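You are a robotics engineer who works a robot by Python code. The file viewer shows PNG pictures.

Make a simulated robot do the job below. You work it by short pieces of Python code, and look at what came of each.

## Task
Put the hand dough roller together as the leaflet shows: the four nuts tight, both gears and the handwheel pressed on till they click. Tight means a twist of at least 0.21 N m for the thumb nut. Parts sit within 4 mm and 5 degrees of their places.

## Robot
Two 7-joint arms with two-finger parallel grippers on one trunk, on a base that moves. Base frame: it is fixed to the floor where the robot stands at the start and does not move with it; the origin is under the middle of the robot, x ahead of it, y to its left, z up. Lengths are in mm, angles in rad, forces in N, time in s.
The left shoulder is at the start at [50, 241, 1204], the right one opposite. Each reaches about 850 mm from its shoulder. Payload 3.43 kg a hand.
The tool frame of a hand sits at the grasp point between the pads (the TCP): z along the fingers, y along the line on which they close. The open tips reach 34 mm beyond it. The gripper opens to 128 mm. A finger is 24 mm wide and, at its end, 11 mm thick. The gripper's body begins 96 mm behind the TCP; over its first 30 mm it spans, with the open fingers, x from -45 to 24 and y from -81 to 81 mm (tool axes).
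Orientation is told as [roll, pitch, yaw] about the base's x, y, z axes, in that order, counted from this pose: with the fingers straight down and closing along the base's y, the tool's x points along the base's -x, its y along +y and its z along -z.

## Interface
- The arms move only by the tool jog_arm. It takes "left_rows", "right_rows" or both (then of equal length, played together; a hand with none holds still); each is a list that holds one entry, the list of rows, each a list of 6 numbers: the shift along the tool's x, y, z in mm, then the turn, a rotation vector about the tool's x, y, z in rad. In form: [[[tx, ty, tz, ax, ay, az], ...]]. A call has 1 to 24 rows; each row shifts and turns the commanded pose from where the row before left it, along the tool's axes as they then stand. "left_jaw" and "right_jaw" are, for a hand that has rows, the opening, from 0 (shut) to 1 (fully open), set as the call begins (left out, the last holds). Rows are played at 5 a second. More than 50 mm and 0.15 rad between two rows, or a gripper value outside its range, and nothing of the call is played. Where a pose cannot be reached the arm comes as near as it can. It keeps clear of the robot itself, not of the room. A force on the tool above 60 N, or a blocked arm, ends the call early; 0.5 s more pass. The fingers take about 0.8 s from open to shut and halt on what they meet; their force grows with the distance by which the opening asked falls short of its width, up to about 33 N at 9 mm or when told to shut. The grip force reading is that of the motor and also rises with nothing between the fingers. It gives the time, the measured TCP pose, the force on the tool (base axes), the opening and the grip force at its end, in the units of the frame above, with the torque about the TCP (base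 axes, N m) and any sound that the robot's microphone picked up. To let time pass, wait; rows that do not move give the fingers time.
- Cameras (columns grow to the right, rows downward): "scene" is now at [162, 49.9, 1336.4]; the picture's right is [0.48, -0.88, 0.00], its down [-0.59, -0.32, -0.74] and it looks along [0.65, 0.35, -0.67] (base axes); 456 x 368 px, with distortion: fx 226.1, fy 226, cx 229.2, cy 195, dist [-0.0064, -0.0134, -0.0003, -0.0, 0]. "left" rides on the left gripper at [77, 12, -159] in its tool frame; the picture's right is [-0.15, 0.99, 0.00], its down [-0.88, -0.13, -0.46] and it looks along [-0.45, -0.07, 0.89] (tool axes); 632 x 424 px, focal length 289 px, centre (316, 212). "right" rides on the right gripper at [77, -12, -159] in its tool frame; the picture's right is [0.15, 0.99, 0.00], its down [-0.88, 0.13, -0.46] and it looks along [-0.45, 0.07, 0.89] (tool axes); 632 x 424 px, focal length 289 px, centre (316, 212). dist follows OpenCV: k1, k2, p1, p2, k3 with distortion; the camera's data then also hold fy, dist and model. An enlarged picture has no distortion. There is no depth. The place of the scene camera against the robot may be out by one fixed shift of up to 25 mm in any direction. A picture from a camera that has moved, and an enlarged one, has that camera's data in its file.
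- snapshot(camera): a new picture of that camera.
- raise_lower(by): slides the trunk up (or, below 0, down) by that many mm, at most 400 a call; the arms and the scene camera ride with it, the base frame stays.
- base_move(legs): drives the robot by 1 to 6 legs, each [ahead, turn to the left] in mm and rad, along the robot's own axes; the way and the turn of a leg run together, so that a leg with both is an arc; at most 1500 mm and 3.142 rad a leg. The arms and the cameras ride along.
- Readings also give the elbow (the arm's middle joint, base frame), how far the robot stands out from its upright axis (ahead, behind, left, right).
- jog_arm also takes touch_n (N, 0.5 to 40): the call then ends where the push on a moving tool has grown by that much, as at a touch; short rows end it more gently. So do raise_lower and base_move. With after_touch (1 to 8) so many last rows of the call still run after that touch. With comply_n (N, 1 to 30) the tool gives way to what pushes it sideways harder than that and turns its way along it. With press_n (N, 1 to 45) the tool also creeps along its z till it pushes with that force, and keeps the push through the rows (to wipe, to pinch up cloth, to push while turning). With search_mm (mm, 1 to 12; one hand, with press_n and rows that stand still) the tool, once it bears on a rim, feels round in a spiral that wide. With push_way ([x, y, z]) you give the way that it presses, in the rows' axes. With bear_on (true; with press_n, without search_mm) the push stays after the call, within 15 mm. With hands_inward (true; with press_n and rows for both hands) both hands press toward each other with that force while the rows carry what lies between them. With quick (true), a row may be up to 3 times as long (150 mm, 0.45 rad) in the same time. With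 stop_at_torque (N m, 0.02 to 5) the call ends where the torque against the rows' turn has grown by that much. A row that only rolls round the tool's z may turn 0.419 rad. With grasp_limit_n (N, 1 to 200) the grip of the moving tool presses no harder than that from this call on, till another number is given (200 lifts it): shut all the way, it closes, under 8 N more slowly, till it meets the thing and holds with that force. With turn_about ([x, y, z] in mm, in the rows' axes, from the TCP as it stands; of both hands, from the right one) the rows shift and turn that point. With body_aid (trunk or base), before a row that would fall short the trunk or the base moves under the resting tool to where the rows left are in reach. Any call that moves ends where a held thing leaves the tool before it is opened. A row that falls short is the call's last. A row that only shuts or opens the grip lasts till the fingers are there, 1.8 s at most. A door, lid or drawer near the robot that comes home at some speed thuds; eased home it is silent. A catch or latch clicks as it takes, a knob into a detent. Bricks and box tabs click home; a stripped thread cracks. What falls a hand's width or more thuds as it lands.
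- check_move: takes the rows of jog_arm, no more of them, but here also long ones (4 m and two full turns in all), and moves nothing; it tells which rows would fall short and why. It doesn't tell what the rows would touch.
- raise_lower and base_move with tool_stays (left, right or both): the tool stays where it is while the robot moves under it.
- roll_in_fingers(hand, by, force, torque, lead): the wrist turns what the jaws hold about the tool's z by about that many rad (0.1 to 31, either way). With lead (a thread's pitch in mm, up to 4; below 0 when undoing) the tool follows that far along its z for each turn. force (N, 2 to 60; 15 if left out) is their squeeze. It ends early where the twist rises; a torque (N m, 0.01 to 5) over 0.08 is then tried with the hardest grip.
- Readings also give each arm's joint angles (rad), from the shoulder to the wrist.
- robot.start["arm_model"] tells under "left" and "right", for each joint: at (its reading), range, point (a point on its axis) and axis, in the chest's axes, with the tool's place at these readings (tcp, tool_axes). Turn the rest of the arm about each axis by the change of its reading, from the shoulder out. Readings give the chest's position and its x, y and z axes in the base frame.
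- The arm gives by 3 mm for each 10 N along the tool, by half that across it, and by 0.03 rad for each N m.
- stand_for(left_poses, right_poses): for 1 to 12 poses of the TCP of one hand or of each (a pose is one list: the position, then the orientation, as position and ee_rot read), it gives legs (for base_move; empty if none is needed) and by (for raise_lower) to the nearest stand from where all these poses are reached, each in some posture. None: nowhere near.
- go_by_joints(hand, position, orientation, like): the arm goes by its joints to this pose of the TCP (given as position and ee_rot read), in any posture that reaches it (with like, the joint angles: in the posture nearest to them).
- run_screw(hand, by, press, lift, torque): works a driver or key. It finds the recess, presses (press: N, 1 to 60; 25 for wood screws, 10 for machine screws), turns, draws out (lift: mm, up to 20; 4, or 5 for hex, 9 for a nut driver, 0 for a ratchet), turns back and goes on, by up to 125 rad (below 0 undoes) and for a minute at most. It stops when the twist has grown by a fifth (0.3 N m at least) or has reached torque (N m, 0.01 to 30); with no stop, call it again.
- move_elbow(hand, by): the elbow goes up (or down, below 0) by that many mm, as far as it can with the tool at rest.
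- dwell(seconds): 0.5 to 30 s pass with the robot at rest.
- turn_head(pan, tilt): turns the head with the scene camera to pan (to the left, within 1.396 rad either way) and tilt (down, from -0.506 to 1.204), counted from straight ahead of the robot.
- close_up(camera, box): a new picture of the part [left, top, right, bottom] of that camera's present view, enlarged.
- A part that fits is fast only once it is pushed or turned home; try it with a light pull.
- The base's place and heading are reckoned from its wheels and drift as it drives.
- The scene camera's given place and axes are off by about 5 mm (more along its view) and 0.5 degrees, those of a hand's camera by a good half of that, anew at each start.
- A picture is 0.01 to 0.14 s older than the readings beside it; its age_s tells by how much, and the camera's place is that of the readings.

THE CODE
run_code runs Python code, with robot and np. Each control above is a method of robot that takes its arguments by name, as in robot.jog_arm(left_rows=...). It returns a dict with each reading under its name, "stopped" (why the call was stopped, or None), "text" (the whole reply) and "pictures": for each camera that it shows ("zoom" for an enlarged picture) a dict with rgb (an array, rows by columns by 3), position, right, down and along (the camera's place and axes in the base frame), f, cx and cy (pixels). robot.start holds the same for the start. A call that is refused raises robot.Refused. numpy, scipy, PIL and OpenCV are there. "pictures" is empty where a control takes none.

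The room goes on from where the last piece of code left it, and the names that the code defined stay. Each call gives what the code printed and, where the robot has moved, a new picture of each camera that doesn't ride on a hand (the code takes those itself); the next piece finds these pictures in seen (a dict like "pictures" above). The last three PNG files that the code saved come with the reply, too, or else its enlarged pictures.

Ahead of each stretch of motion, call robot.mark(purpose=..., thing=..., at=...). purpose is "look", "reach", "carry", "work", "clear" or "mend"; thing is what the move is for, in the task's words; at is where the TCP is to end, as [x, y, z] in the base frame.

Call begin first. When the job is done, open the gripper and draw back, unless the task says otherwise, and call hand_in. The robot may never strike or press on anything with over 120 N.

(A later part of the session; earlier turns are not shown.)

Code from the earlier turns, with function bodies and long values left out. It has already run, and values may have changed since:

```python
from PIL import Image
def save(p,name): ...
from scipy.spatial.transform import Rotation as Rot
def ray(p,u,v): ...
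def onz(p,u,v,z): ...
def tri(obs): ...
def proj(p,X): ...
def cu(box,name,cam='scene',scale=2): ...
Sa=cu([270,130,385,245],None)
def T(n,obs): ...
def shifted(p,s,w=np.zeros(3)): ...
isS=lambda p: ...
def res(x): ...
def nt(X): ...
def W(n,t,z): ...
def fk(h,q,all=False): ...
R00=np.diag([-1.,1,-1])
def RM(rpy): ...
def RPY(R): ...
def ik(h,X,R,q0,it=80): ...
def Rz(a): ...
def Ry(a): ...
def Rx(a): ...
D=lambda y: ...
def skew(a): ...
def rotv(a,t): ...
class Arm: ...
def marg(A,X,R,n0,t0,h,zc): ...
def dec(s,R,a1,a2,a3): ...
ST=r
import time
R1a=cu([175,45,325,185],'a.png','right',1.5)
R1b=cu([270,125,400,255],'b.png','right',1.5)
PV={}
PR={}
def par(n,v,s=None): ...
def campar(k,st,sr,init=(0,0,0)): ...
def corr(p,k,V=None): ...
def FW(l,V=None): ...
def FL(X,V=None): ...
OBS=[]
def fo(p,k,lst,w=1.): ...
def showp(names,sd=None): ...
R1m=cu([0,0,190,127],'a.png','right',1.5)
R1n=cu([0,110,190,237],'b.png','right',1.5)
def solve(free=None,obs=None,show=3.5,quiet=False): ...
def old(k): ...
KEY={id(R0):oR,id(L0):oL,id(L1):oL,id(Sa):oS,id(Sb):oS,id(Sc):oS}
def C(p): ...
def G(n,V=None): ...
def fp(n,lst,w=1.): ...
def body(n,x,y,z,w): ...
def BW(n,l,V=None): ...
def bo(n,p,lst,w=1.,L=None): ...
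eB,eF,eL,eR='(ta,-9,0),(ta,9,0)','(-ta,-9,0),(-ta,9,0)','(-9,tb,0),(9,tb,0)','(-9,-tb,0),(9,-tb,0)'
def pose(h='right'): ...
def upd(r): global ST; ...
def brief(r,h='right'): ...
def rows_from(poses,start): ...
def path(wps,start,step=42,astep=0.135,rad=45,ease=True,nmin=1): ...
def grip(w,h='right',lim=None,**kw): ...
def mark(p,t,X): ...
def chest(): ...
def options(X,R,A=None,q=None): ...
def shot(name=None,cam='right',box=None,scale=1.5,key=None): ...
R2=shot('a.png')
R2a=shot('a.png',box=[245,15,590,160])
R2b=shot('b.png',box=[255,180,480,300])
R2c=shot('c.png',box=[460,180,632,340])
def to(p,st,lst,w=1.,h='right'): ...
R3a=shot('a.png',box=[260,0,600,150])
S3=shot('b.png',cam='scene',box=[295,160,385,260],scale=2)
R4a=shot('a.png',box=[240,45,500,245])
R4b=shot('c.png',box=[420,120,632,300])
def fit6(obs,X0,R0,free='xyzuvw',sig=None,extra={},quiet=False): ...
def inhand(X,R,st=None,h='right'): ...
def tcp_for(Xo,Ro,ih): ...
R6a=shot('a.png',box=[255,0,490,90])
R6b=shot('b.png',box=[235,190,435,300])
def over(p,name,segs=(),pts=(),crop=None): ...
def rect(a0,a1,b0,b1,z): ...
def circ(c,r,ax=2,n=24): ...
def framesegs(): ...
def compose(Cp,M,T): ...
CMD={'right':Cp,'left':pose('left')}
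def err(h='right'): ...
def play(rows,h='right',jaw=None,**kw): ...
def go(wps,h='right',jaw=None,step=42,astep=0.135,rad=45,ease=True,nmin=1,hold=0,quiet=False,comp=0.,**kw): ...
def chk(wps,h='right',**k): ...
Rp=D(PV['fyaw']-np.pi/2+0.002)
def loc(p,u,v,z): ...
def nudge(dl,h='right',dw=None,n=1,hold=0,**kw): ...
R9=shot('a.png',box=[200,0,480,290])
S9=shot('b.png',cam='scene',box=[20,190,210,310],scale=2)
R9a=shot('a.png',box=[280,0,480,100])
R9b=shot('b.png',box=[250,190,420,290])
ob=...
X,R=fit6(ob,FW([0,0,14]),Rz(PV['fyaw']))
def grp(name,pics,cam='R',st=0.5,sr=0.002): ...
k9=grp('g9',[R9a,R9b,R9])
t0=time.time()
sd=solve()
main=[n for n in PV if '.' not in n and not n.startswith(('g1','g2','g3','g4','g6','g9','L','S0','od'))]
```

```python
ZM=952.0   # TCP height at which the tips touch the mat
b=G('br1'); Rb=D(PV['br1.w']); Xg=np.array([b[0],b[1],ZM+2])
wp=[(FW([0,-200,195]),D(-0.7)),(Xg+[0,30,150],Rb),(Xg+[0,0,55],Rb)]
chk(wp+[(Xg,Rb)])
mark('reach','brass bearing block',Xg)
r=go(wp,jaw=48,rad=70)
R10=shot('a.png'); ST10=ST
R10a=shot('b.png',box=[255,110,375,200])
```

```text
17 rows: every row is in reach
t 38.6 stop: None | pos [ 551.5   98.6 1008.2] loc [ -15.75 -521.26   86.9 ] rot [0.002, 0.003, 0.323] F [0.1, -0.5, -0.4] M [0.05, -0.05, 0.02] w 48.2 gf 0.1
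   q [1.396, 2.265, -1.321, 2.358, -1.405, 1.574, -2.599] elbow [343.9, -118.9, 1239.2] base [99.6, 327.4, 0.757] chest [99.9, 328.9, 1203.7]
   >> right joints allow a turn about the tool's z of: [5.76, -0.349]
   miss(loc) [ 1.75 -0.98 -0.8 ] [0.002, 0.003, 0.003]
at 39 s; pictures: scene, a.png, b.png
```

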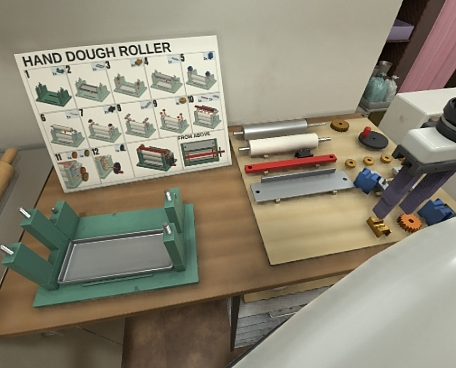

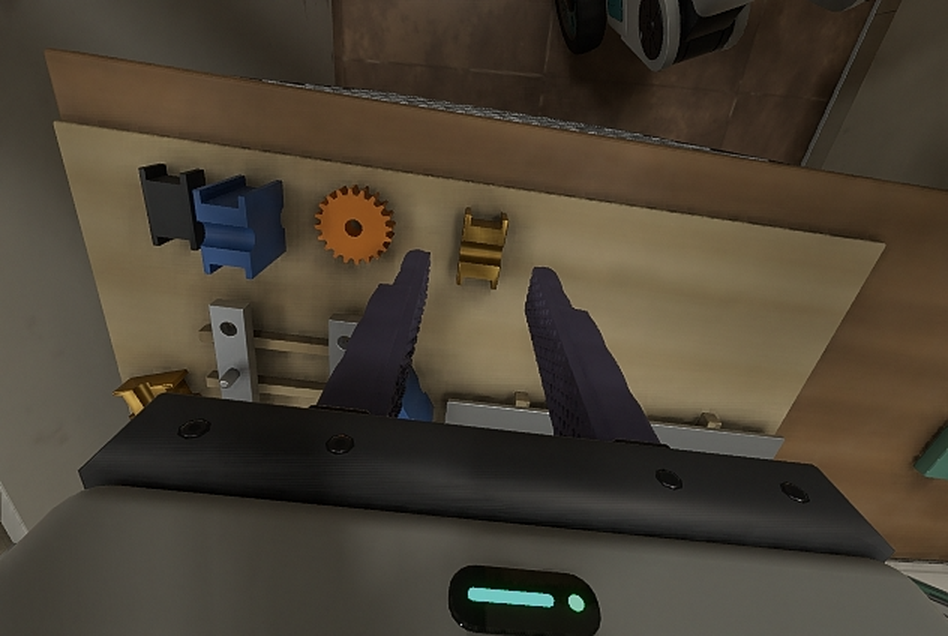

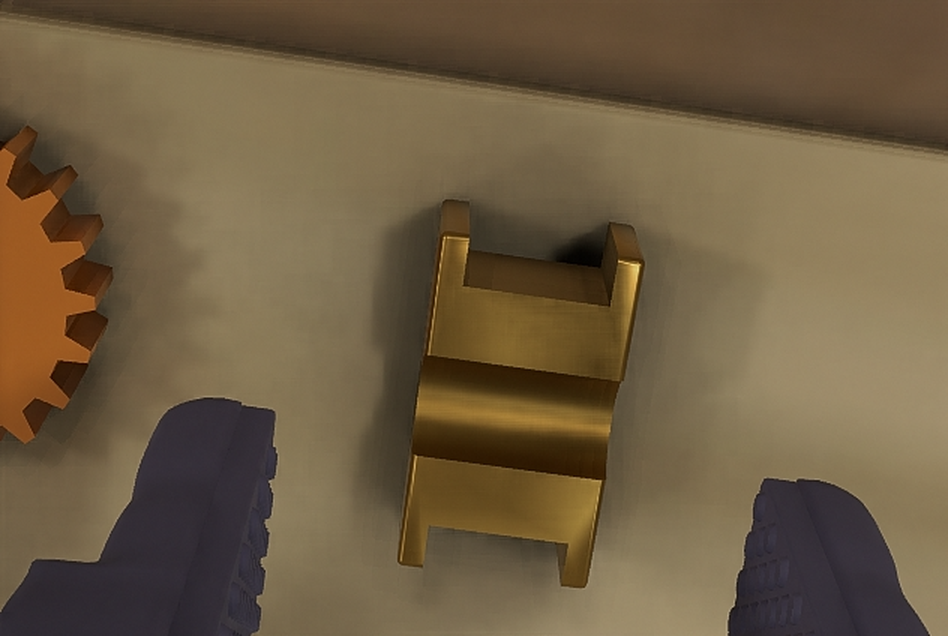

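```python
R10b=shot('a.png',box=[80,95,280,200])
R10c=shot('b.png',box=[70,185,260,285])
S10=shot('c.png',cam='scene',box=[345,140,456,240],scale=2)
def blk(p,d,w=1):
    m={'FRo':'-bL,-bW,0','FRi':'-bL,-bG,0','FLi':'-bL,bG,0','FLo':'-bL,bW,0','BRo':'bL,-bW,0','BRi':'bL,-bG,0','BLi':'bL,bG,0','BLo':'bL,bW,0','cFR':'-bC,-bG,0','cFL':'-bC,bG,0','cBR':'bC,-bG,0','cBL':'bC,bG,0',
       'FRd':'-bL,-bW,-bH','FLd':'-bL,bW,-bH','BRd':'bL,-bW,-bH','BLd':'bL,bW,-bH'}
    return [(p,m[k],*v,w) for k,v in d.items()]
ob=blk(R10a,dict(FRo=(440,233),FRi=(470,237),FLi=(618,260),FLo=(645,263),cFR=(463,286),cFL=(610,306),BRo=(398,563),BRi=(423,567),BLi=(560,585),BLo=(587,588),cBR=(429,526),cBL=(568,545),FRd=(443,200),FLd=(635,226)))
k10=grp('g10',[R10,R10a,R10b,R10c])
bo('br1',R10a,[o[1:4] for o in ob],.6)
fp('gearO',[(R10,353,228)],1.5); fp('cap2F',[(R10,228,329)],1.5); fp('matFL',[(R10,885,244)],.7); fp('matFR',[(R10,54,122)],.7); fp('plFR',[(R10,447,402)],1.);fp('plFL',[(R10,783,438)],1.)
sd=solve(); showp(main+['br1.x','br1.y','br1.z','br1.w','plL.z','matFL.z','gearO.x','gearO.y','gearO.z'],sd); showp([n for n in PV if n.startswith('g10')])
```

```text
rms 0.9
  off L af,bl,0 (896, 288) [-2.95  1.89]
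  off S1 a1,RI,zp (722, 194) [0.27 3.91]
  off  af,-br,0 (692, 609) [-5.65 -0.5 ]
Rt0=-2.6, Rr0=0.0016, Rt1=-1.3, Rr1=0.0028, Rt2=-1.1, Rr2=0.0063, S1t0=15.9, S1r0=-0.0111, S1t1=-3.8, S1r1=0.0040, S1t2=3.8, S1r2=0.0040, fx=414.7, fy=602.0, fz=921.7, fyaw=0.2953, sa=31.9, sb=110.1, zs=134.1, a1=15.9, a2=46.5, pb=7.6, zp=111.9, zsl=31.1, af=-68.9, ab=105.6, bl=139.2, br=139.2, ra=46.0, rb=59.4, rz=3.7, zr=61.8, ap=77.9, zpin=73.4, ta=42.0, tb=98.0, fw=11.8, fd=0.6036, ft=34.1, ab2=109.1, bL=20.6, bW=11.8, bG=8.6, bC=15.0, bH=17.1, br1.x=548.4, br1.y=100.5, br1.z=934.3, br1.w=0.3215, plL.z=932.5, matFL.z=913.9, gearO.x=568.1, gearO.y=30.7, gearO.z=930.5
  sd Rt0=0.26, Rr0=0.00098, Rt1=0.4, Rr1=0.0011, Rt2=1, Rr2=0.0013, S1t0=0.56, S1r0=0.0011, S1t1=0.8, S1r1=0.001, S1t2=0.89, S1r2=0.00097, fx=0.38, fy=0.33, fz=1.2, fyaw=0.0012, sa=0.1, sb=0.15, zs=0.3, a1=0.062, a2=0.086, pb=0.038, zp=0.28, zsl=0.3, af=0.18, ab=0.21, bl=0.29, br=0.25, ra=0.13, rb=0.13, rz=0.3, zr=0.31, ap=0.19, zpin=0.32, ta=0.15, tb=0.23, fw=0.16, fd=0.25, ft=0.68, ab2=0.32, bL=0.084, bW=0.084, bG=0.072, bC=0.1, bH=0.39, br1.x=0.52, br1.y=0.48, br1.z=1.1, br1.w=0.003, plL.z=1.2, matFL.z=1.3, gearO.x=0.7, gearO.y=0.64, gearO.z=1.2
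g10t0=-0.3213, g10r0=-0.0030, g10t1=0.3217, g10r1=0.0014, g10t2=-0.4323, g10r2=-0.0010
at 39 s; pictures: a.png, b.png, c.png
```

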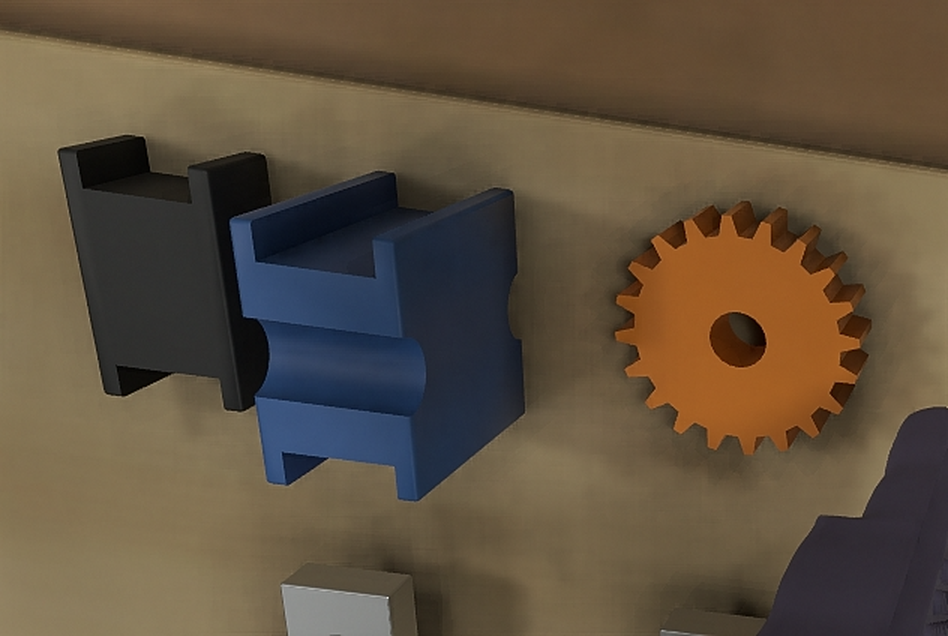

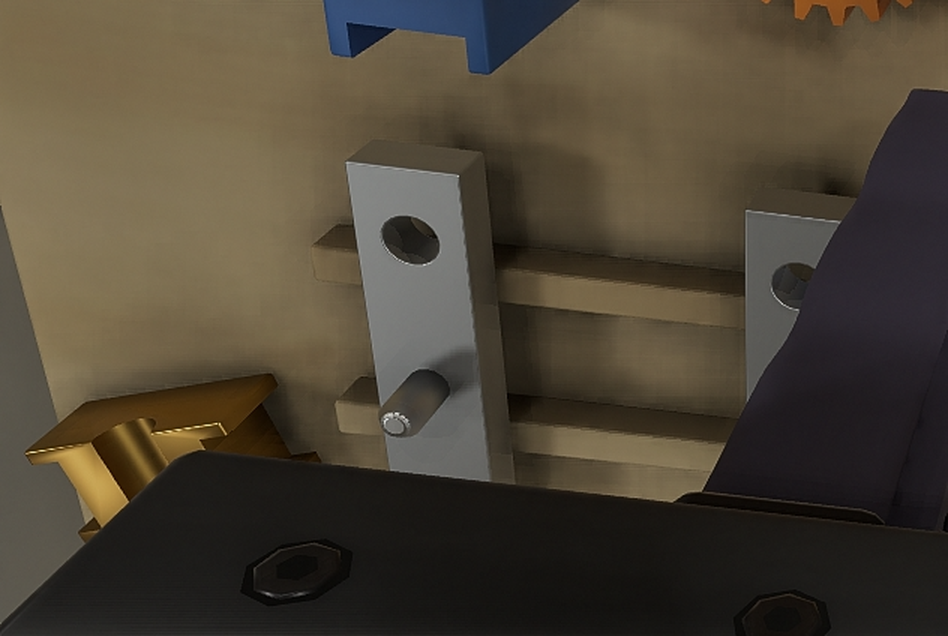

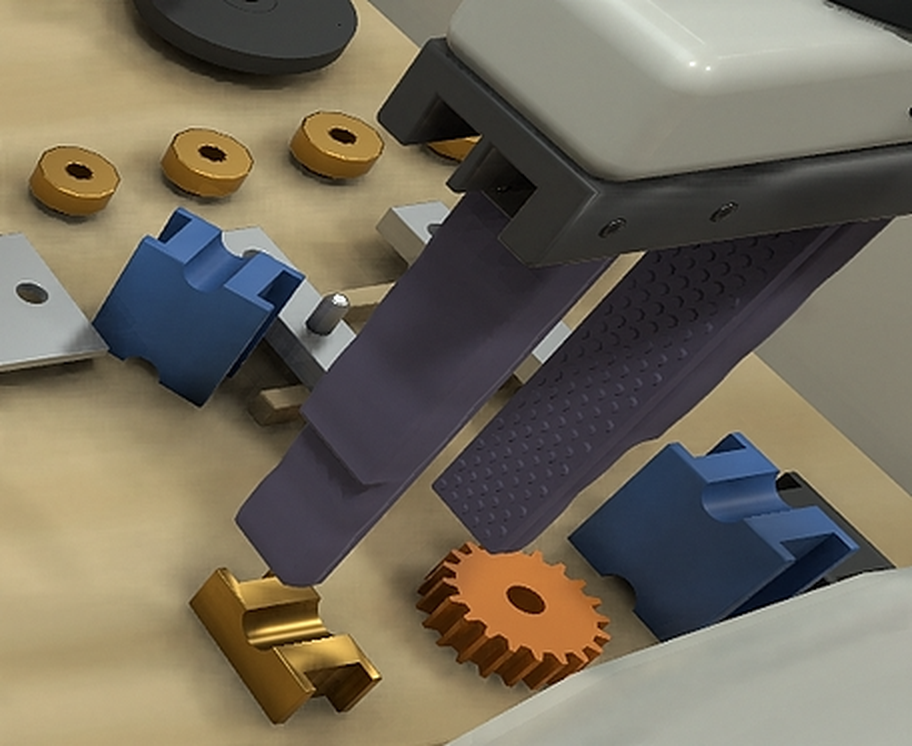

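```python
b=G('br1'); Rb=D(PV['br1.w']); Xg=np.array([b[0],b[1],ZM+2.5])
mark('reach','brass bearing block',Xg)
r=go([(Xg+[0,0,25],Rb),(Xg,Rb)],step=22,rad=10,comp=0.3)
r=grip(0)
R11=shot('a.png',box=[250,150,385,240]); ST11=ST
```

```text
t 39.7 stop: None | pos [548.2 100.3 952.3] loc [ -18.28 -518.83   30.6 ] rot [0.0, 0.003, 0.323] F [0.1, -0.7, 0.2] M [0.0, -0.01, -0.03] w 48.2 gf 0.0
   q [1.353, 2.258, -1.522, 2.384, -1.56, 1.389, -2.576] elbow [346.7, -117.4, 1243.7] base [99.6, 327.4, 0.757] chest [99.9, 328.9, 1203.7]
   >> right joints allow a turn about the tool's z of: [5.585, -0.349]
   miss(loc) [-0.31 -0.17 -2.2 ] [-0.0, 0.003, 0.001]
t 40.7 stop: None | pos [548.2 100.5 952.4] loc [ -18.22 -518.64   30.7 ] rot [0.0, 0.001, 0.323] F [-0.5, 0.4, 0.7] M [-0.03, 0.0, -0.01] w 23.8 gf 32.8
   q [1.353, 2.258, -1.522, 2.384, -1.56, 1.389, -2.576] elbow [346.7, -117.4, 1243.7] base [99.6, 327.4, 0.757] chest [100.0, 328.9, 1203.7]
   >> right joints allow a turn about the tool's z of: [5.585, -0.349]
at 41 s; pictures: scene, a.png
```

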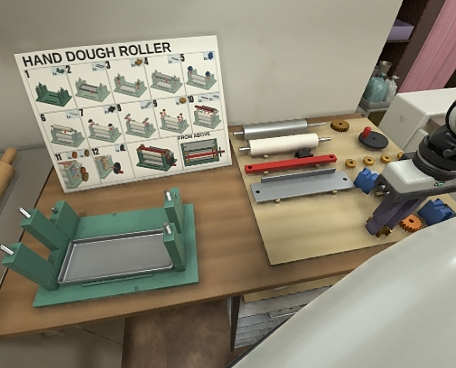

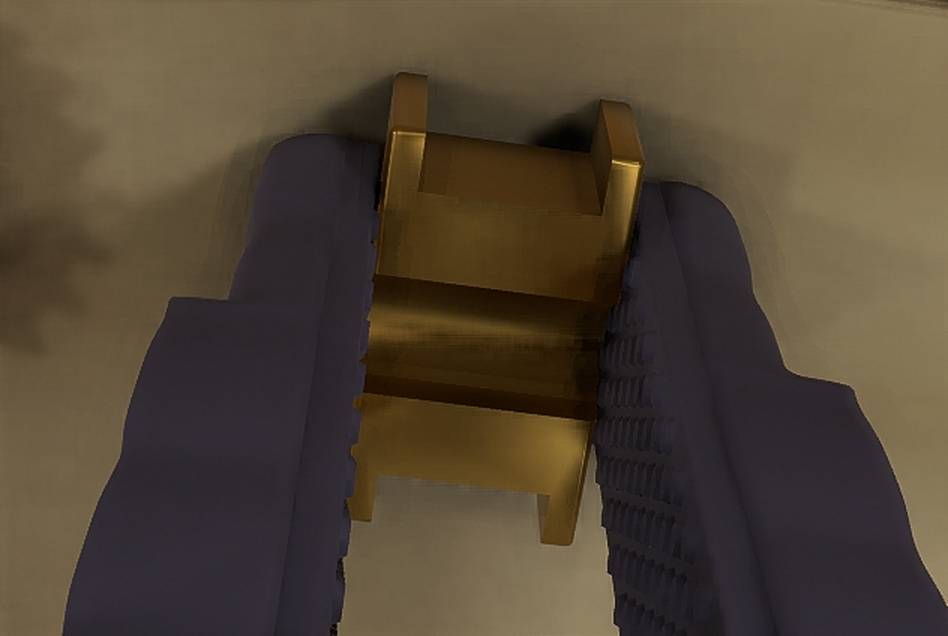

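```python
ob=blk(R11,dict(FRo=(389,128),FRi=(425,131),FLi=(609,159),FLo=(645,163),cFR=(418,192),cFL=(601,215),BRi=(371,522),BLi=(540,543),BLo=(573,545),cBR=(377,477),cBL=(550,494),FRd=(395,72),FLd=(631,102)))
X,R=fit6(ob,G('br1'),Rz(PV['br1.w']),sig=[9,9,2,.005,.005,.1])
ih=inhand(X,R); print(ih[0],Rot.from_matrix(ih[1]@R00).as_rotvec().round(3).tolist())
Rfr=Rz(PV['fyaw'])
Xh,Rh=tcp_for(FW([0,PV['sb'],PV['zp']+8+17]),Rfr,ih); Xp,_=tcp_for(FW([0,PV['sb'],PV['zsl']+17]),Rfr,ih)
X0,R0_=pose()
wp=[(X0+[0,0,110],R0_),(FW([0,-260,200]),Rh),(Xh+[0,0,42],Rh),(Xh,Rh)]
chk(wp+[(Xp,Rh)])
```

```text
fit rms 1.12 d [-0.37 -0.31  0.8 ] [0.001, 0.008, 0.003] {} sd [0.123, 0.04, 0.304, 0.003, 0.004, 0.002]
[ 0.11 -0.34 17.29] [-0.001, 0.007, -0.002]
22 rows: every row is in reach
at 41 s; pictures: scene
```

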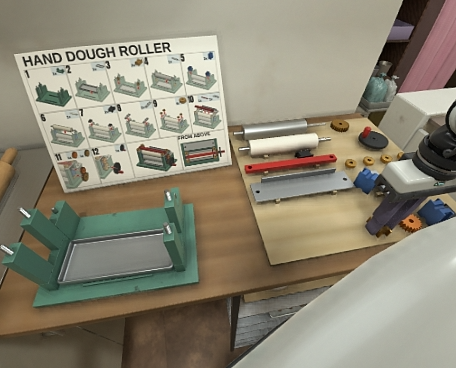

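```python
ih=(ih[0],R00.copy()@Rz(-0.002))
Xh,Rh=tcp_for(FW([0,PV['sb'],PV['zp']+10+17]),Rfr,ih); Xp,_=tcp_for(FW([0,PV['sb'],PV['zsl']+17]),Rfr,ih)
wp=[(X0+[0,0,110],R0_),(FW([0,-260,200]),Rh),(Xh+[0,0,42],Rh),(Xh,Rh)]
mark('carry','brass bearing block',Xp)
r=go(wp,rad=[50,70,20],step=38)
R12=shot('a.png',box=[240,100,400,260]); ST12=ST
S12=shot('b.png',cam='scene',box=[0,170,110,290],scale=2)
L12=shot('c.png',cam='left',box=[60,100,260,290])
```

```text
t 45.5 stop: None | pos [ 382.   705.6 1074.9] loc [ -1.13 108.64 153.2 ] rot [0.0, 0.002, 0.302] F [-0.4, 0.3, -0.1] M [0.0, 0.02, 0.0] w 23.8 gf 33.0
   q [1.791, -0.084, -1.517, 1.14, -1.384, 1.693, -1.443] elbow [487.8, 428.0, 1271.9] base [99.6, 327.4, 0.757] chest [100.0, 328.9, 1203.2]
   >> right joints allow a turn about the tool's z of: [4.538, -1.571]
   miss(loc) [-1.24 -1.77 -3.01] [-0.0, 0.002, 0.005]
at 46 s; pictures: scene, a.png, b.png, c.png
```

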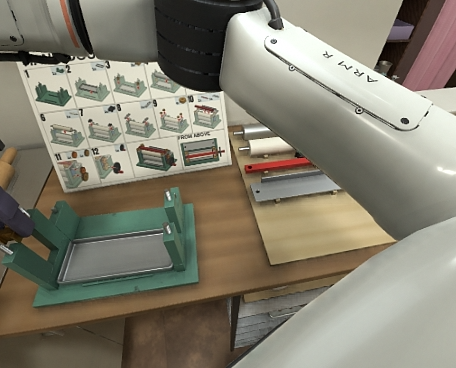

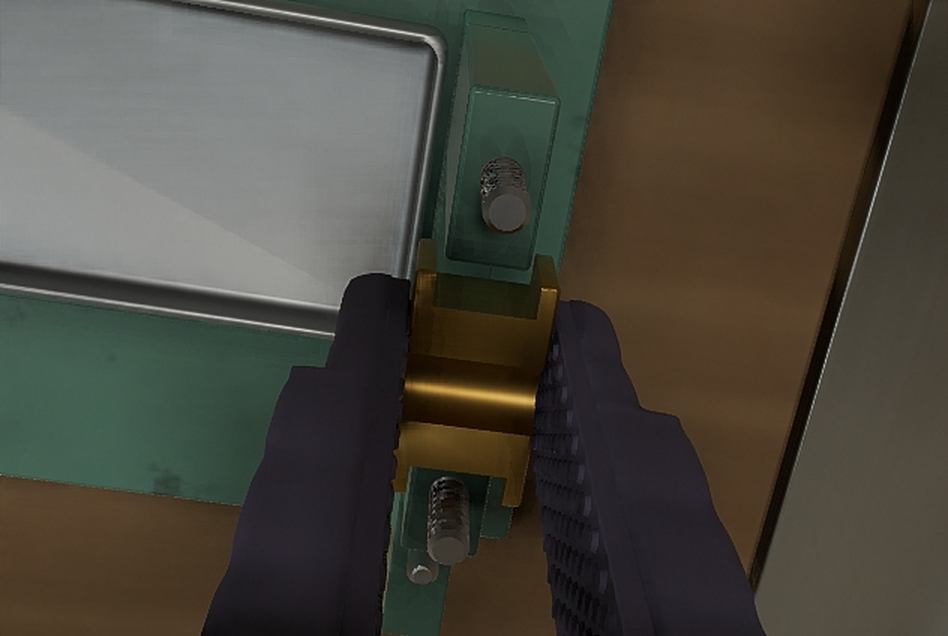

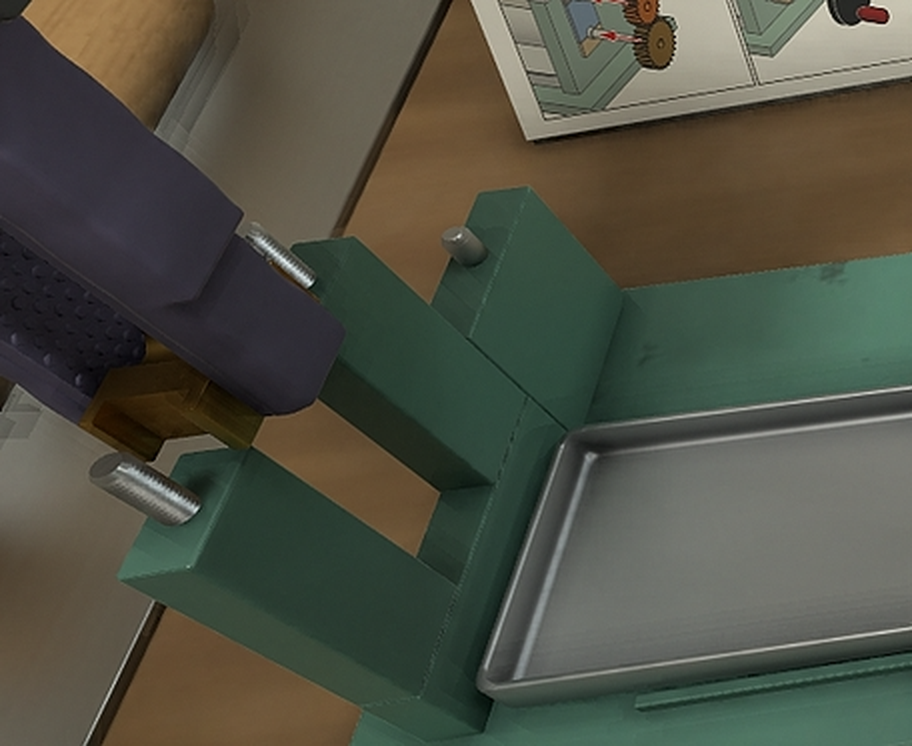

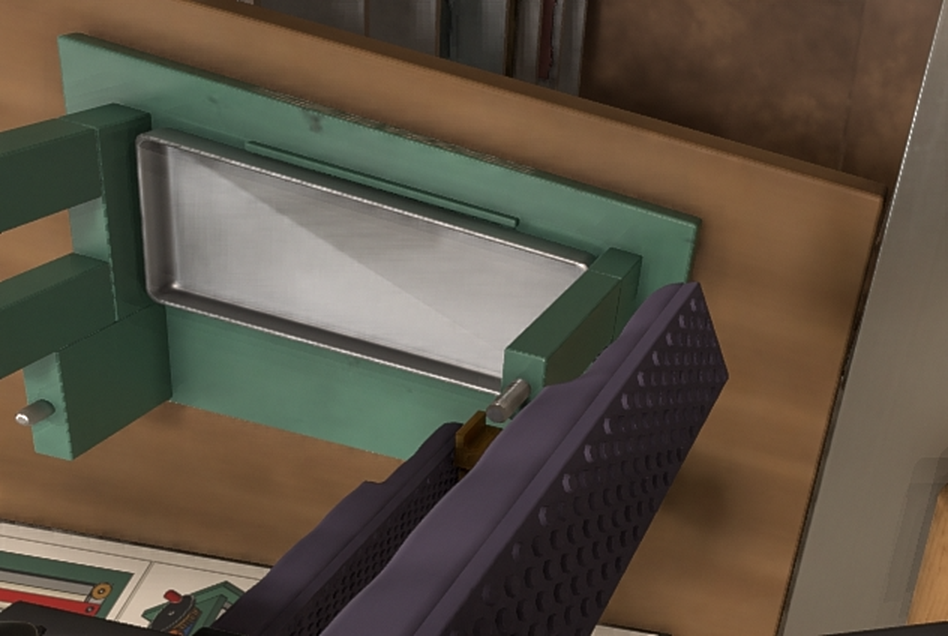

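```python
def gam(p,name,g=0.6):
    a=np.asarray(p['rgb']).astype(float)/255; a=a/np.percentile(a,99.5); Image.fromarray((np.clip(a,0,1)**g*255).astype('uint8')).save(name)
R12a=shot(None,box=[275,112,380,182]); gam(R12a,'a.png')
R12b=shot(None,box=[265,155,370,250]); gam(R12b,'b.png')
S12a=shot(None,cam='scene',box=[0,205,62,268],scale=2); gam(S12a,'c.png')
```

```text
at 46 s; pictures: a.png, b.png, c.png
```

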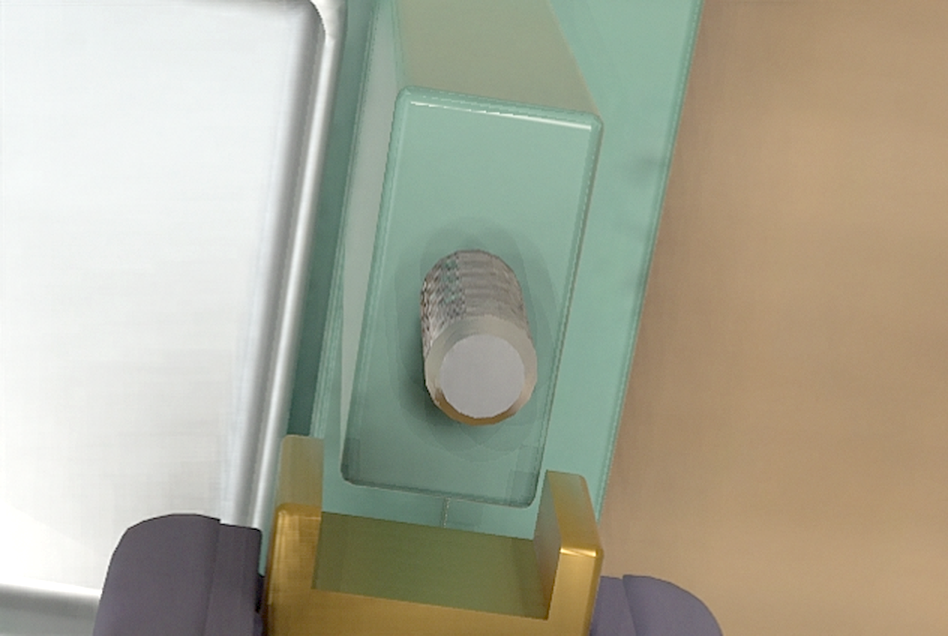

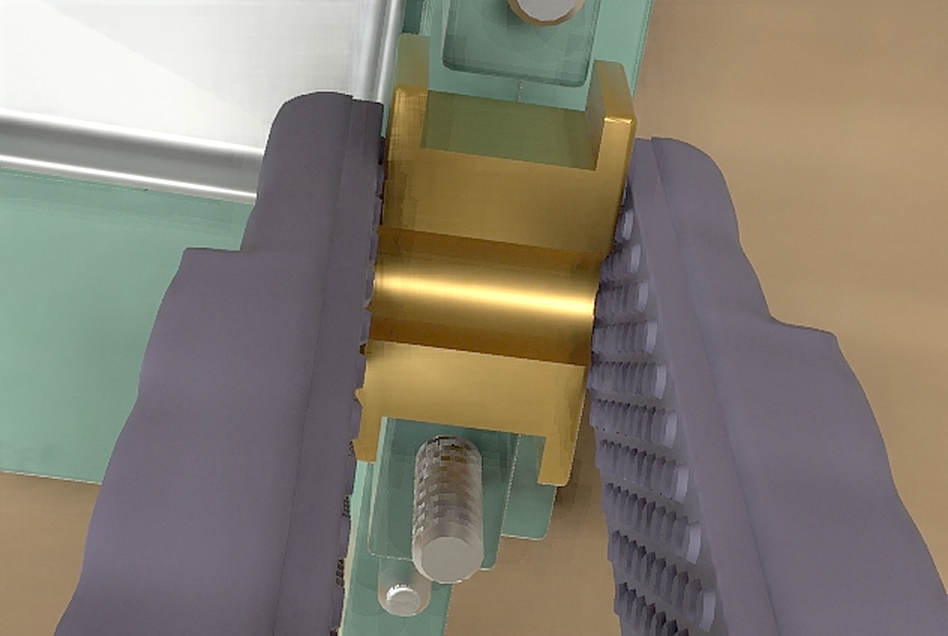

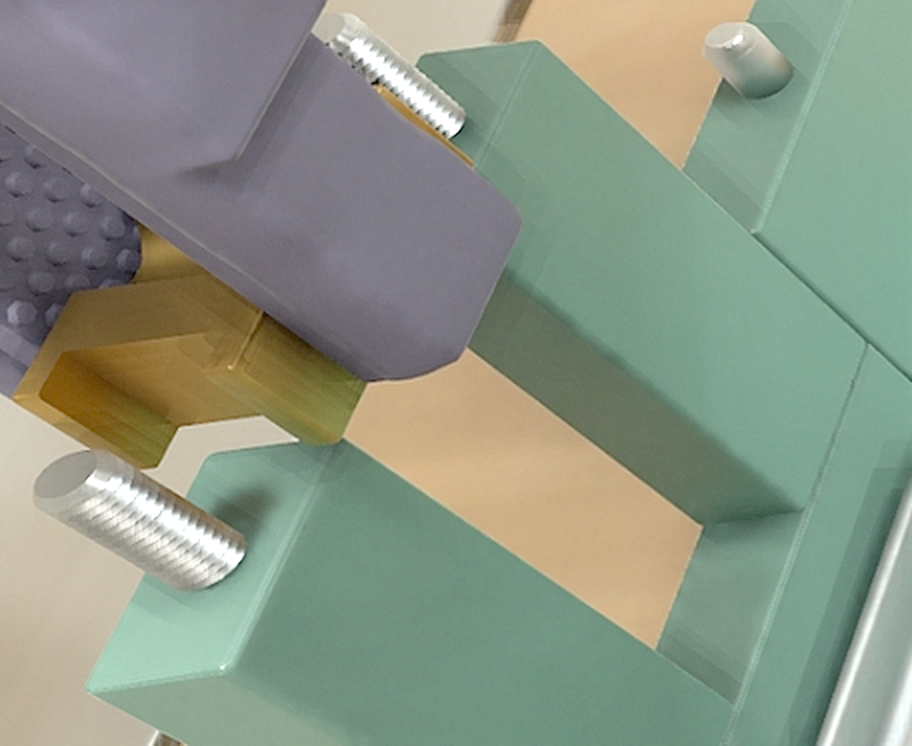

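```python
NG=[20]
def reg(pics,lst,cam='R',st=2.0,sr=0.004,keep=False,w=1.):
    """register pictures from one pose on the frame model; lst=[(pic,expr,u,v)]"""
    NG[0]+=1; name=f'h{NG[0]}'; campar(name,st,sr)
    k=lambda p,V: corr(corr(p,cam,V),name,V)
    for p in pics: KEY[id(p)]=k
    n0=len(OBS)
    for p,e,u,v in lst: fo(p,k,[(e,u,v)],w)
    o=OBS[n0:]; del OBS[n0:]
    names=[f'{name}{a}{i}' for a in 'tr' for i in range(3)]
    solve(names,o)
    c0,c1=corr(pics[0],cam),C(pics[0])
    print(name,'cam shift loc',Rz(-PV['fyaw'])@(c1['position']-c0['position']),'rot',[round(PV[n],4) for n in names[3:]])
    return name
def locpose(X,R): 
    w=Rot.from_matrix(Rz(-PV['fyaw'])@R).as_rotvec(); print('loc',FL(X),'rot',w.round(3).tolist()); return FL(X),w
reg([R12a,R12b,R12],[(R12a,'-a2,LI,zp',398,85),(R12a,'-a2,LO,zp',605,116),(R12a,'-a1,LI,zp',338,481),(R12a,'-a1,LO,zp',534,508),(R12a,'-sa,sb,zs',482,376),(R12b,'sa,sb,zs',447,558),(R12b,'ap,sb,zpin',402,599),(R12b,'a2,LI,zp',366,555),(R12b,'a2,LO,zp',495,571),(R12b,'ab2,bl,0',547,540),(R12,'-a2,LI,0',466,10),(R12,'-a2,LO,0',524,18)],w=.6)
reg([S12a],[(S12a,'-sa,sb,zs',62,477),(S12a,'-a2,LO,zp',85,692),(S12a,'-a2,LI,zp',228,673),(S12a,'-a1,LI,zp',343,438),(S12a,'-a1,LO,zp',207,454),(S12a,'a2,LI,zp',538,40),(S12a,'a2,LO,zp',422,54),(S12a,'ap,sb,zpin',724,37),(S12a,'a1,LI,zsl',803,510),(S12a,'a1,LO,zsl',703,524),(S12a,'-a1,LI,zsl',735,703)],cam='S1',w=.6)
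ob=blk(R12b,dict(FRo=(393,87),FRi=(428,90),FLi=(603,115),FLo=(638,120),cFR=(422,148),cFL=(595,170),BRi=(376,462),BLi=(537,484),BLo=(567,486),cBR=(382,416),cBL=(546,437),FRd=(399,33),FLd=(623,63)),.6)+blk(S12a,dict(FLo=(12,398),FRo=(230,372),FLd=(140,470),FRd=(335,445),cFL=(66,352)),.4)
X,R=fit6(ob,pose()[0]+pose()[1]@ih[0],pose()[1]@ih[1],sig=[9,9,9,.01,.01,.1]); l,w=locpose(X,R)
print('by readings',FL(pose()[0]+pose()[1]@ih[0]))
```

```text
rms 1.33
h21 cam shift loc [ 0.05 -0.38 -1.33] rot [-0.0019, -0.0029, -0.0033]
rms 0.87
h22 cam shift loc [ 1.21  0.28 -2.34] rot [-0.0026, -0.0016, 0.004]
fit rms 1.16 d [ 1.31  0.92 -1.25] [-0.005, -0.002, 0.001] {} sd [0.09, 0.057, 0.186, 0.006, 0.005, 0.003]
  off ('-bL,bW,-bH', 140, 470) [-5.17  0.89]
loc [  0.04 109.22 134.66] rot [-0.005, -0.0, 0.006]
by readings [ -1.27 108.29 135.91]
at 46 s; pictures: none, as the robot has not moved
```

```python
def glide(pts,h='right',dw=None,step=4,rad=2,hold=0,**kw):
    """relative waypoints in frame axes, from the commanded pose"""
    X,R=CMD[h]; Rf=Rz(PV['fyaw']); R2=R if dw is None else Rot.from_rotvec(Rf@np.array(dw,float)).as_matrix()@R
    M0=pose(h)
    rows=rows_from(path([(X+Rf@np.array(p,float),R2) for p in pts],CMD[h],step,0.1,rad,False),CMD[h])+[[0.]*6]*hold
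    r=play(rows,h,**kw); brief(r,h); M=pose(h)
    print('   moved(loc)',Rf.T@(M[0]-M0[0]),(Rf.T@Rot.from_matrix(M[1]@M0[1].T).as_rotvec()).round(3).tolist(),'F loc',Rf.T@np.array(r[h+'_contact_force']),'M loc',Rf.T@np.array(r[h+'_moment']))
    return r
r=glide([(0,0.9,-2),(0,0.9,-14)],dw=(0,0,-0.004),touch_n=4)
R13=shot(None,box=[265,120,385,200]); gam(R13,'a.png')
```

```text
t 46.7 stop: None | pos [ 381.6  708.3 1063.9] loc [ -0.72 111.34 142.2 ] rot [-0.001, 0.003, 0.302] F [-2.2, -0.3, -1.1] M [-0.04, 0.03, -0.01] w 23.8 gf 33.6
   q [1.772, -0.086, -1.529, 1.141, -1.395, 1.677, -1.443] elbow [489.5, 428.2, 1265.3] base [99.6, 327.4, 0.757] chest [99.9, 328.9, 1203.2]
   >> right joints allow a turn about the tool's z of: [4.538, -1.571]
   moved(loc) [  0.4   2.7 -11. ] [-0.001, 0.001, 0.0] F loc [-2.19  0.35 -1.1 ] M loc [-0.03  0.04 -0.01]
at 47 s; pictures: scene, a.png
```

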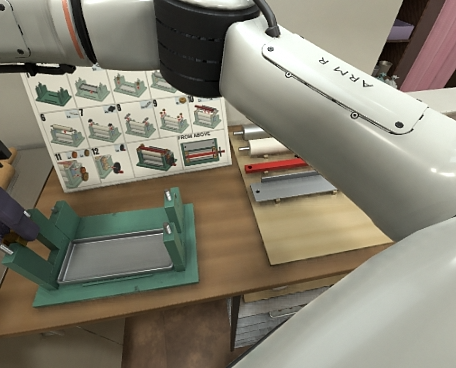

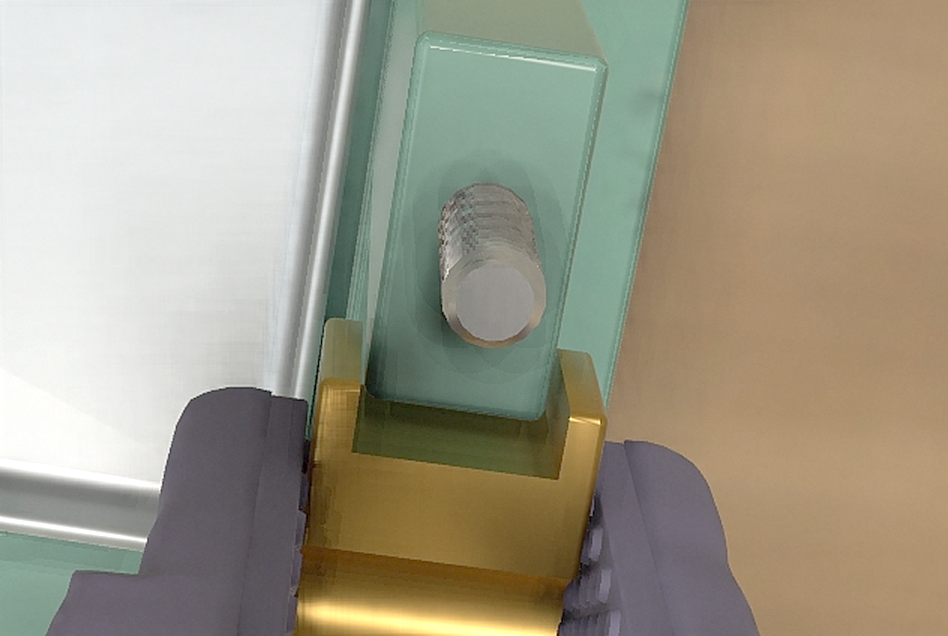

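```python
r=glide([(0,-0.8,-6),(0,-0.8,-66)],step=12,comply_n=2)
r=glide([(0,0,-16)],step=4,touch_n=4)
R14=shot(None,box=[240,100,400,260]); gam(R14,'a.png')
```

```text
t 48.3 stop: None | pos [382.2 706.4 997.6] loc [ -0.7  109.34  75.9 ] rot [0.0, 0.002, 0.295] F [-0.5, 0.1, -1.6] M [-0.02, 0.03, -0.02] w 23.8 gf 32.8
   q [1.665, -0.066, -1.6, 1.204, -1.468, 1.569, -1.408] elbow [494.9, 429.5, 1230.6] base [99.6, 327.4, 0.757] chest [100.0, 329.0, 1203.2]
   >> right joints allow a turn about the tool's z of: [4.538, -1.571]
   moved(loc) [  0.02  -1.99 -66.3 ] [0.001, -0.001, -0.007] F loc [-0.45  0.24 -1.6 ] M loc [-0.01  0.03 -0.02]
t 49.7 stop: stopped in row 4 (right hand): the force on the tool changed by as much as was asked; the commanded pose now lies on the row's line, as far along as the tool got | pos [382.2 706.5 989.4] loc [ -0.67 109.44  67.7 ] rot [0.002, 0.002, 0.295] F [-0.4, -0.1, 0.4] M [0.02, 0.0, -0.03] w 23.8 gf 32.8
   q [1.653, -0.066, -1.611, 1.206, -1.478, 1.557, -1.407] elbow [496.8, 427.4, 1226.1] base [99.6, 327.4, 0.757] chest [99.2, 328.7, 1202.7]
   >> right joints allow a turn about the tool's z of: [4.363, -1.571]
   >> stopped in row 4 (right hand): the force on the tool changed by as much as was asked; the commanded pose now lies on the row's line, as far along as the tool got
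   moved(loc) [ 0.03  0.1  -8.2 ] [0.002, -0.0, -0.0] F loc [-0.41  0.02  0.4 ] M loc [ 0.02 -0.01 -0.03]
at 50 s; pictures: scene, a.png
```

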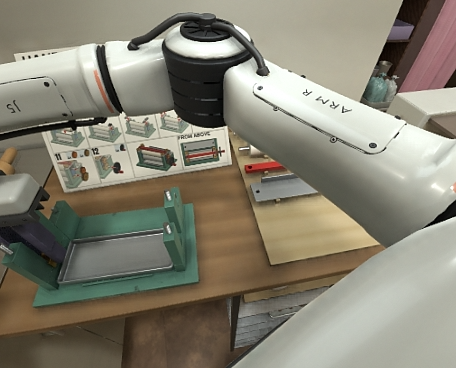

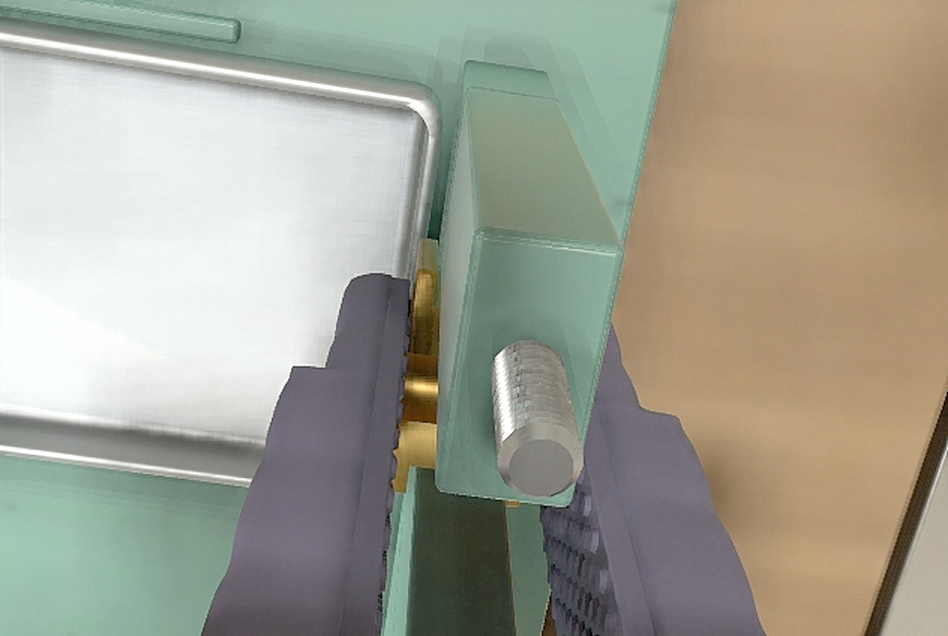

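```python
for n in list(PV):
    if n.startswith('h2'): HOLD=None
def solve_main(**k):
    return solve([n for n in PV if not (n[0]=='h' and n[1].isdigit())],**k)
PR['fz']=(924.0,0.25); PR['br1.z']=(935.1,0.4)
body('br2',735,-45,935,-0.9)
bo('br2',Sa,[('-bL,-bW,0',602,394),('bL,-bW,0',697,381),('-bL,bW,0',577,357),('bL,bW,0',666,349),('-bL,-bW,-bH',589,421),('bL,-bW,-bH',682,413)],.7)
bo('br2',R10c,[('bL,-bW,0',25,452),('-bL,-bW,0',219,423),('bL,-bW,-bH',60,402),('-bL,-bW,-bH',273,373)],.5)
fp('cap2F',[(R10c,411,240)],.7)
sd=solve_main(); showp(main+['br2.x','br2.y','br2.z','br2.w','plL.z','matFL.z','gearO.z'],sd)
b=G('br2'); Xg=np.array([b[0],b[1],ZM+2.5])
for w in (PV['br2.w'],PV['br2.w']+np.pi): print(options(Xg,D(w)))
Rb=D(PV['br2.w'])
wp=[(FW([0,110,195]),CMD['right'][1]),(FW([40,-250,195]),D(-0.2)),(Xg+[-10,40,130],Rb),(Xg+[0,0,55],Rb)]
chk(wp+[(Xg,Rb)])
```

```text
rms 0.99
  off L af,bl,0 (896, 288) [-3.12  1.94]
  off S1 a1,RI,zp (722, 194) [0.24 3.84]
  off  af,-br,0 (692, 609) [-5.89 -0.88]
  off  br2:bL,-bW,-bH (60, 402) [10.23 -0.09]
Rt0=-2.7, Rr0=0.0012, Rt1=-1.1, Rr1=0.0030, Rt2=-2.7, Rr2=0.0062, S1t0=15.7, S1r0=-0.0111, S1t1=-4.7, S1r1=0.0035, S1t2=2.6, S1r2=0.0041, fx=414.3, fy=602.1, fz=923.8, fyaw=0.2956, sa=31.9, sb=110.0, zs=133.9, a1=15.9, a2=46.5, pb=7.6, zp=111.7, zsl=31.0, af=-68.9, ab=105.5, bl=139.0, br=139.1, ra=46.0, rb=59.4, rz=3.6, zr=61.6, ap=77.8, zpin=73.2, ta=42.0, tb=98.0, fw=11.8, fd=0.8891, ft=33.7, ab2=108.9, bL=20.7, bW=11.8, bG=8.6, bC=15.0, bH=16.7, br2.x=737.3, br2.y=-49.4, br2.z=936.7, br2.w=-0.9495, plL.z=934.1, matFL.z=915.5, gearO.z=931.8
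  sd Rt0=0.26, Rr0=0.00098, Rt1=0.34, Rr1=0.0011, Rt2=0.51, Rr2=0.0013, S1t0=0.55, S1r0=0.0011, S1t1=0.53, S1r1=0.001, S1t2=0.52, S1r2=0.00096, fx=0.34, fy=0.33, fz=0.25, fyaw=0.0012, sa=0.1, sb=0.14, zs=0.27, a1=0.062, a2=0.083, pb=0.038, zp=0.25, zsl=0.29, af=0.18, ab=0.2, bl=0.26, br=0.24, ra=0.13, rb=0.13, rz=0.29, zr=0.29, ap=0.19, zpin=0.3, ta=0.15, tb=0.23, fw=0.16, fd=0.2, ft=0.59, ab2=0.31, bL=0.075, bW=0.082, bG=0.071, bC=0.1, bH=0.31, br2.x=1.9, br2.y=0.99, br2.z=1.5, br2.w=0.0089, plL.z=0.53, matFL.z=0.72, gearO.z=0.69
near [1.57, 1.93, -1.61, 1.38, -1.56, 1.53, -1.99] best 0.77 [1.95, 0.62, 1.79, 1.38, -1.98, -1.21, -0.18]
near [1.57, 1.93, -1.61, 1.38, -1.56, 1.53, 1.15] best 0.77 [1.95, 0.62, 1.79, 1.38, 1.16, 1.21, -0.18]
26 rows: every row is in reach
at 50 s; pictures: scene
```

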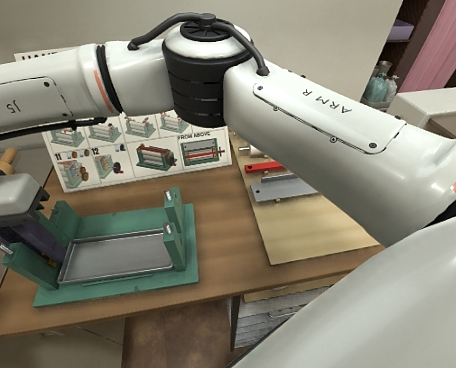

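```python
mark('clear','brass bearing block',FW([0,110,190]))
r=grip(42)
mark('reach','second brass bearing block',Xg)
wp=[(FW([0,109.5,200]),CMD['right'][1]),(FW([40,-250,195]),D(-0.2)),(Xg+[-10,40,130],Rb),(Xg+[0,0,55],Rb)]
r=go(wp,rad=[22,80,50],step=44)
R15=shot('a.png'); ST15=ST
R15a=shot('b.png',box=[245,100,395,215])
S15=shot('c.png',cam='scene',box=[0,190,210,310],scale=2)
```

```text
t 50.5 stop: None | pos [382.3 706.4 989.3] loc [ -0.27 109.13  65.46] rot [0.002, 0.002, 0.295] F [0.4, -0.2, -1.0] M [-0.03, 0.0, 0.02] w 41.8 gf 0.0
   q [1.653, -0.065, -1.611, 1.206, -1.478, 1.557, -1.407] elbow [496.8, 427.4, 1226.1] base [99.6, 327.4, 0.757] chest [99.3, 328.8, 1202.8]
   >> right joints allow a turn about the tool's z of: [4.363, -1.571]
t 55.9 stop: None | pos [ 737.9  -49.5 1011.1] loc [ 119.7  -717.58   87.26] rot [0.0, 0.001, -0.946] F [-0.2, 1.1, 0.1] M [-0.04, 0.0, 0.01] w 41.8 gf 0.0
   q [1.141, 1.962, -1.225, 1.361, -1.403, 1.552, -2.009] elbow [438.9, -84.8, 1250.2] base [99.6, 327.4, 0.757] chest [100.2, 327.7, 1201.4]
   >> right joints allow a turn about the tool's z of: [5.061, -0.873]
   miss(loc) [ 0.54 -0.31  1.6 ] [0.001, 0.0, 0.004]
at 56 s; pictures: scene, a.png, b.png, c.png
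```

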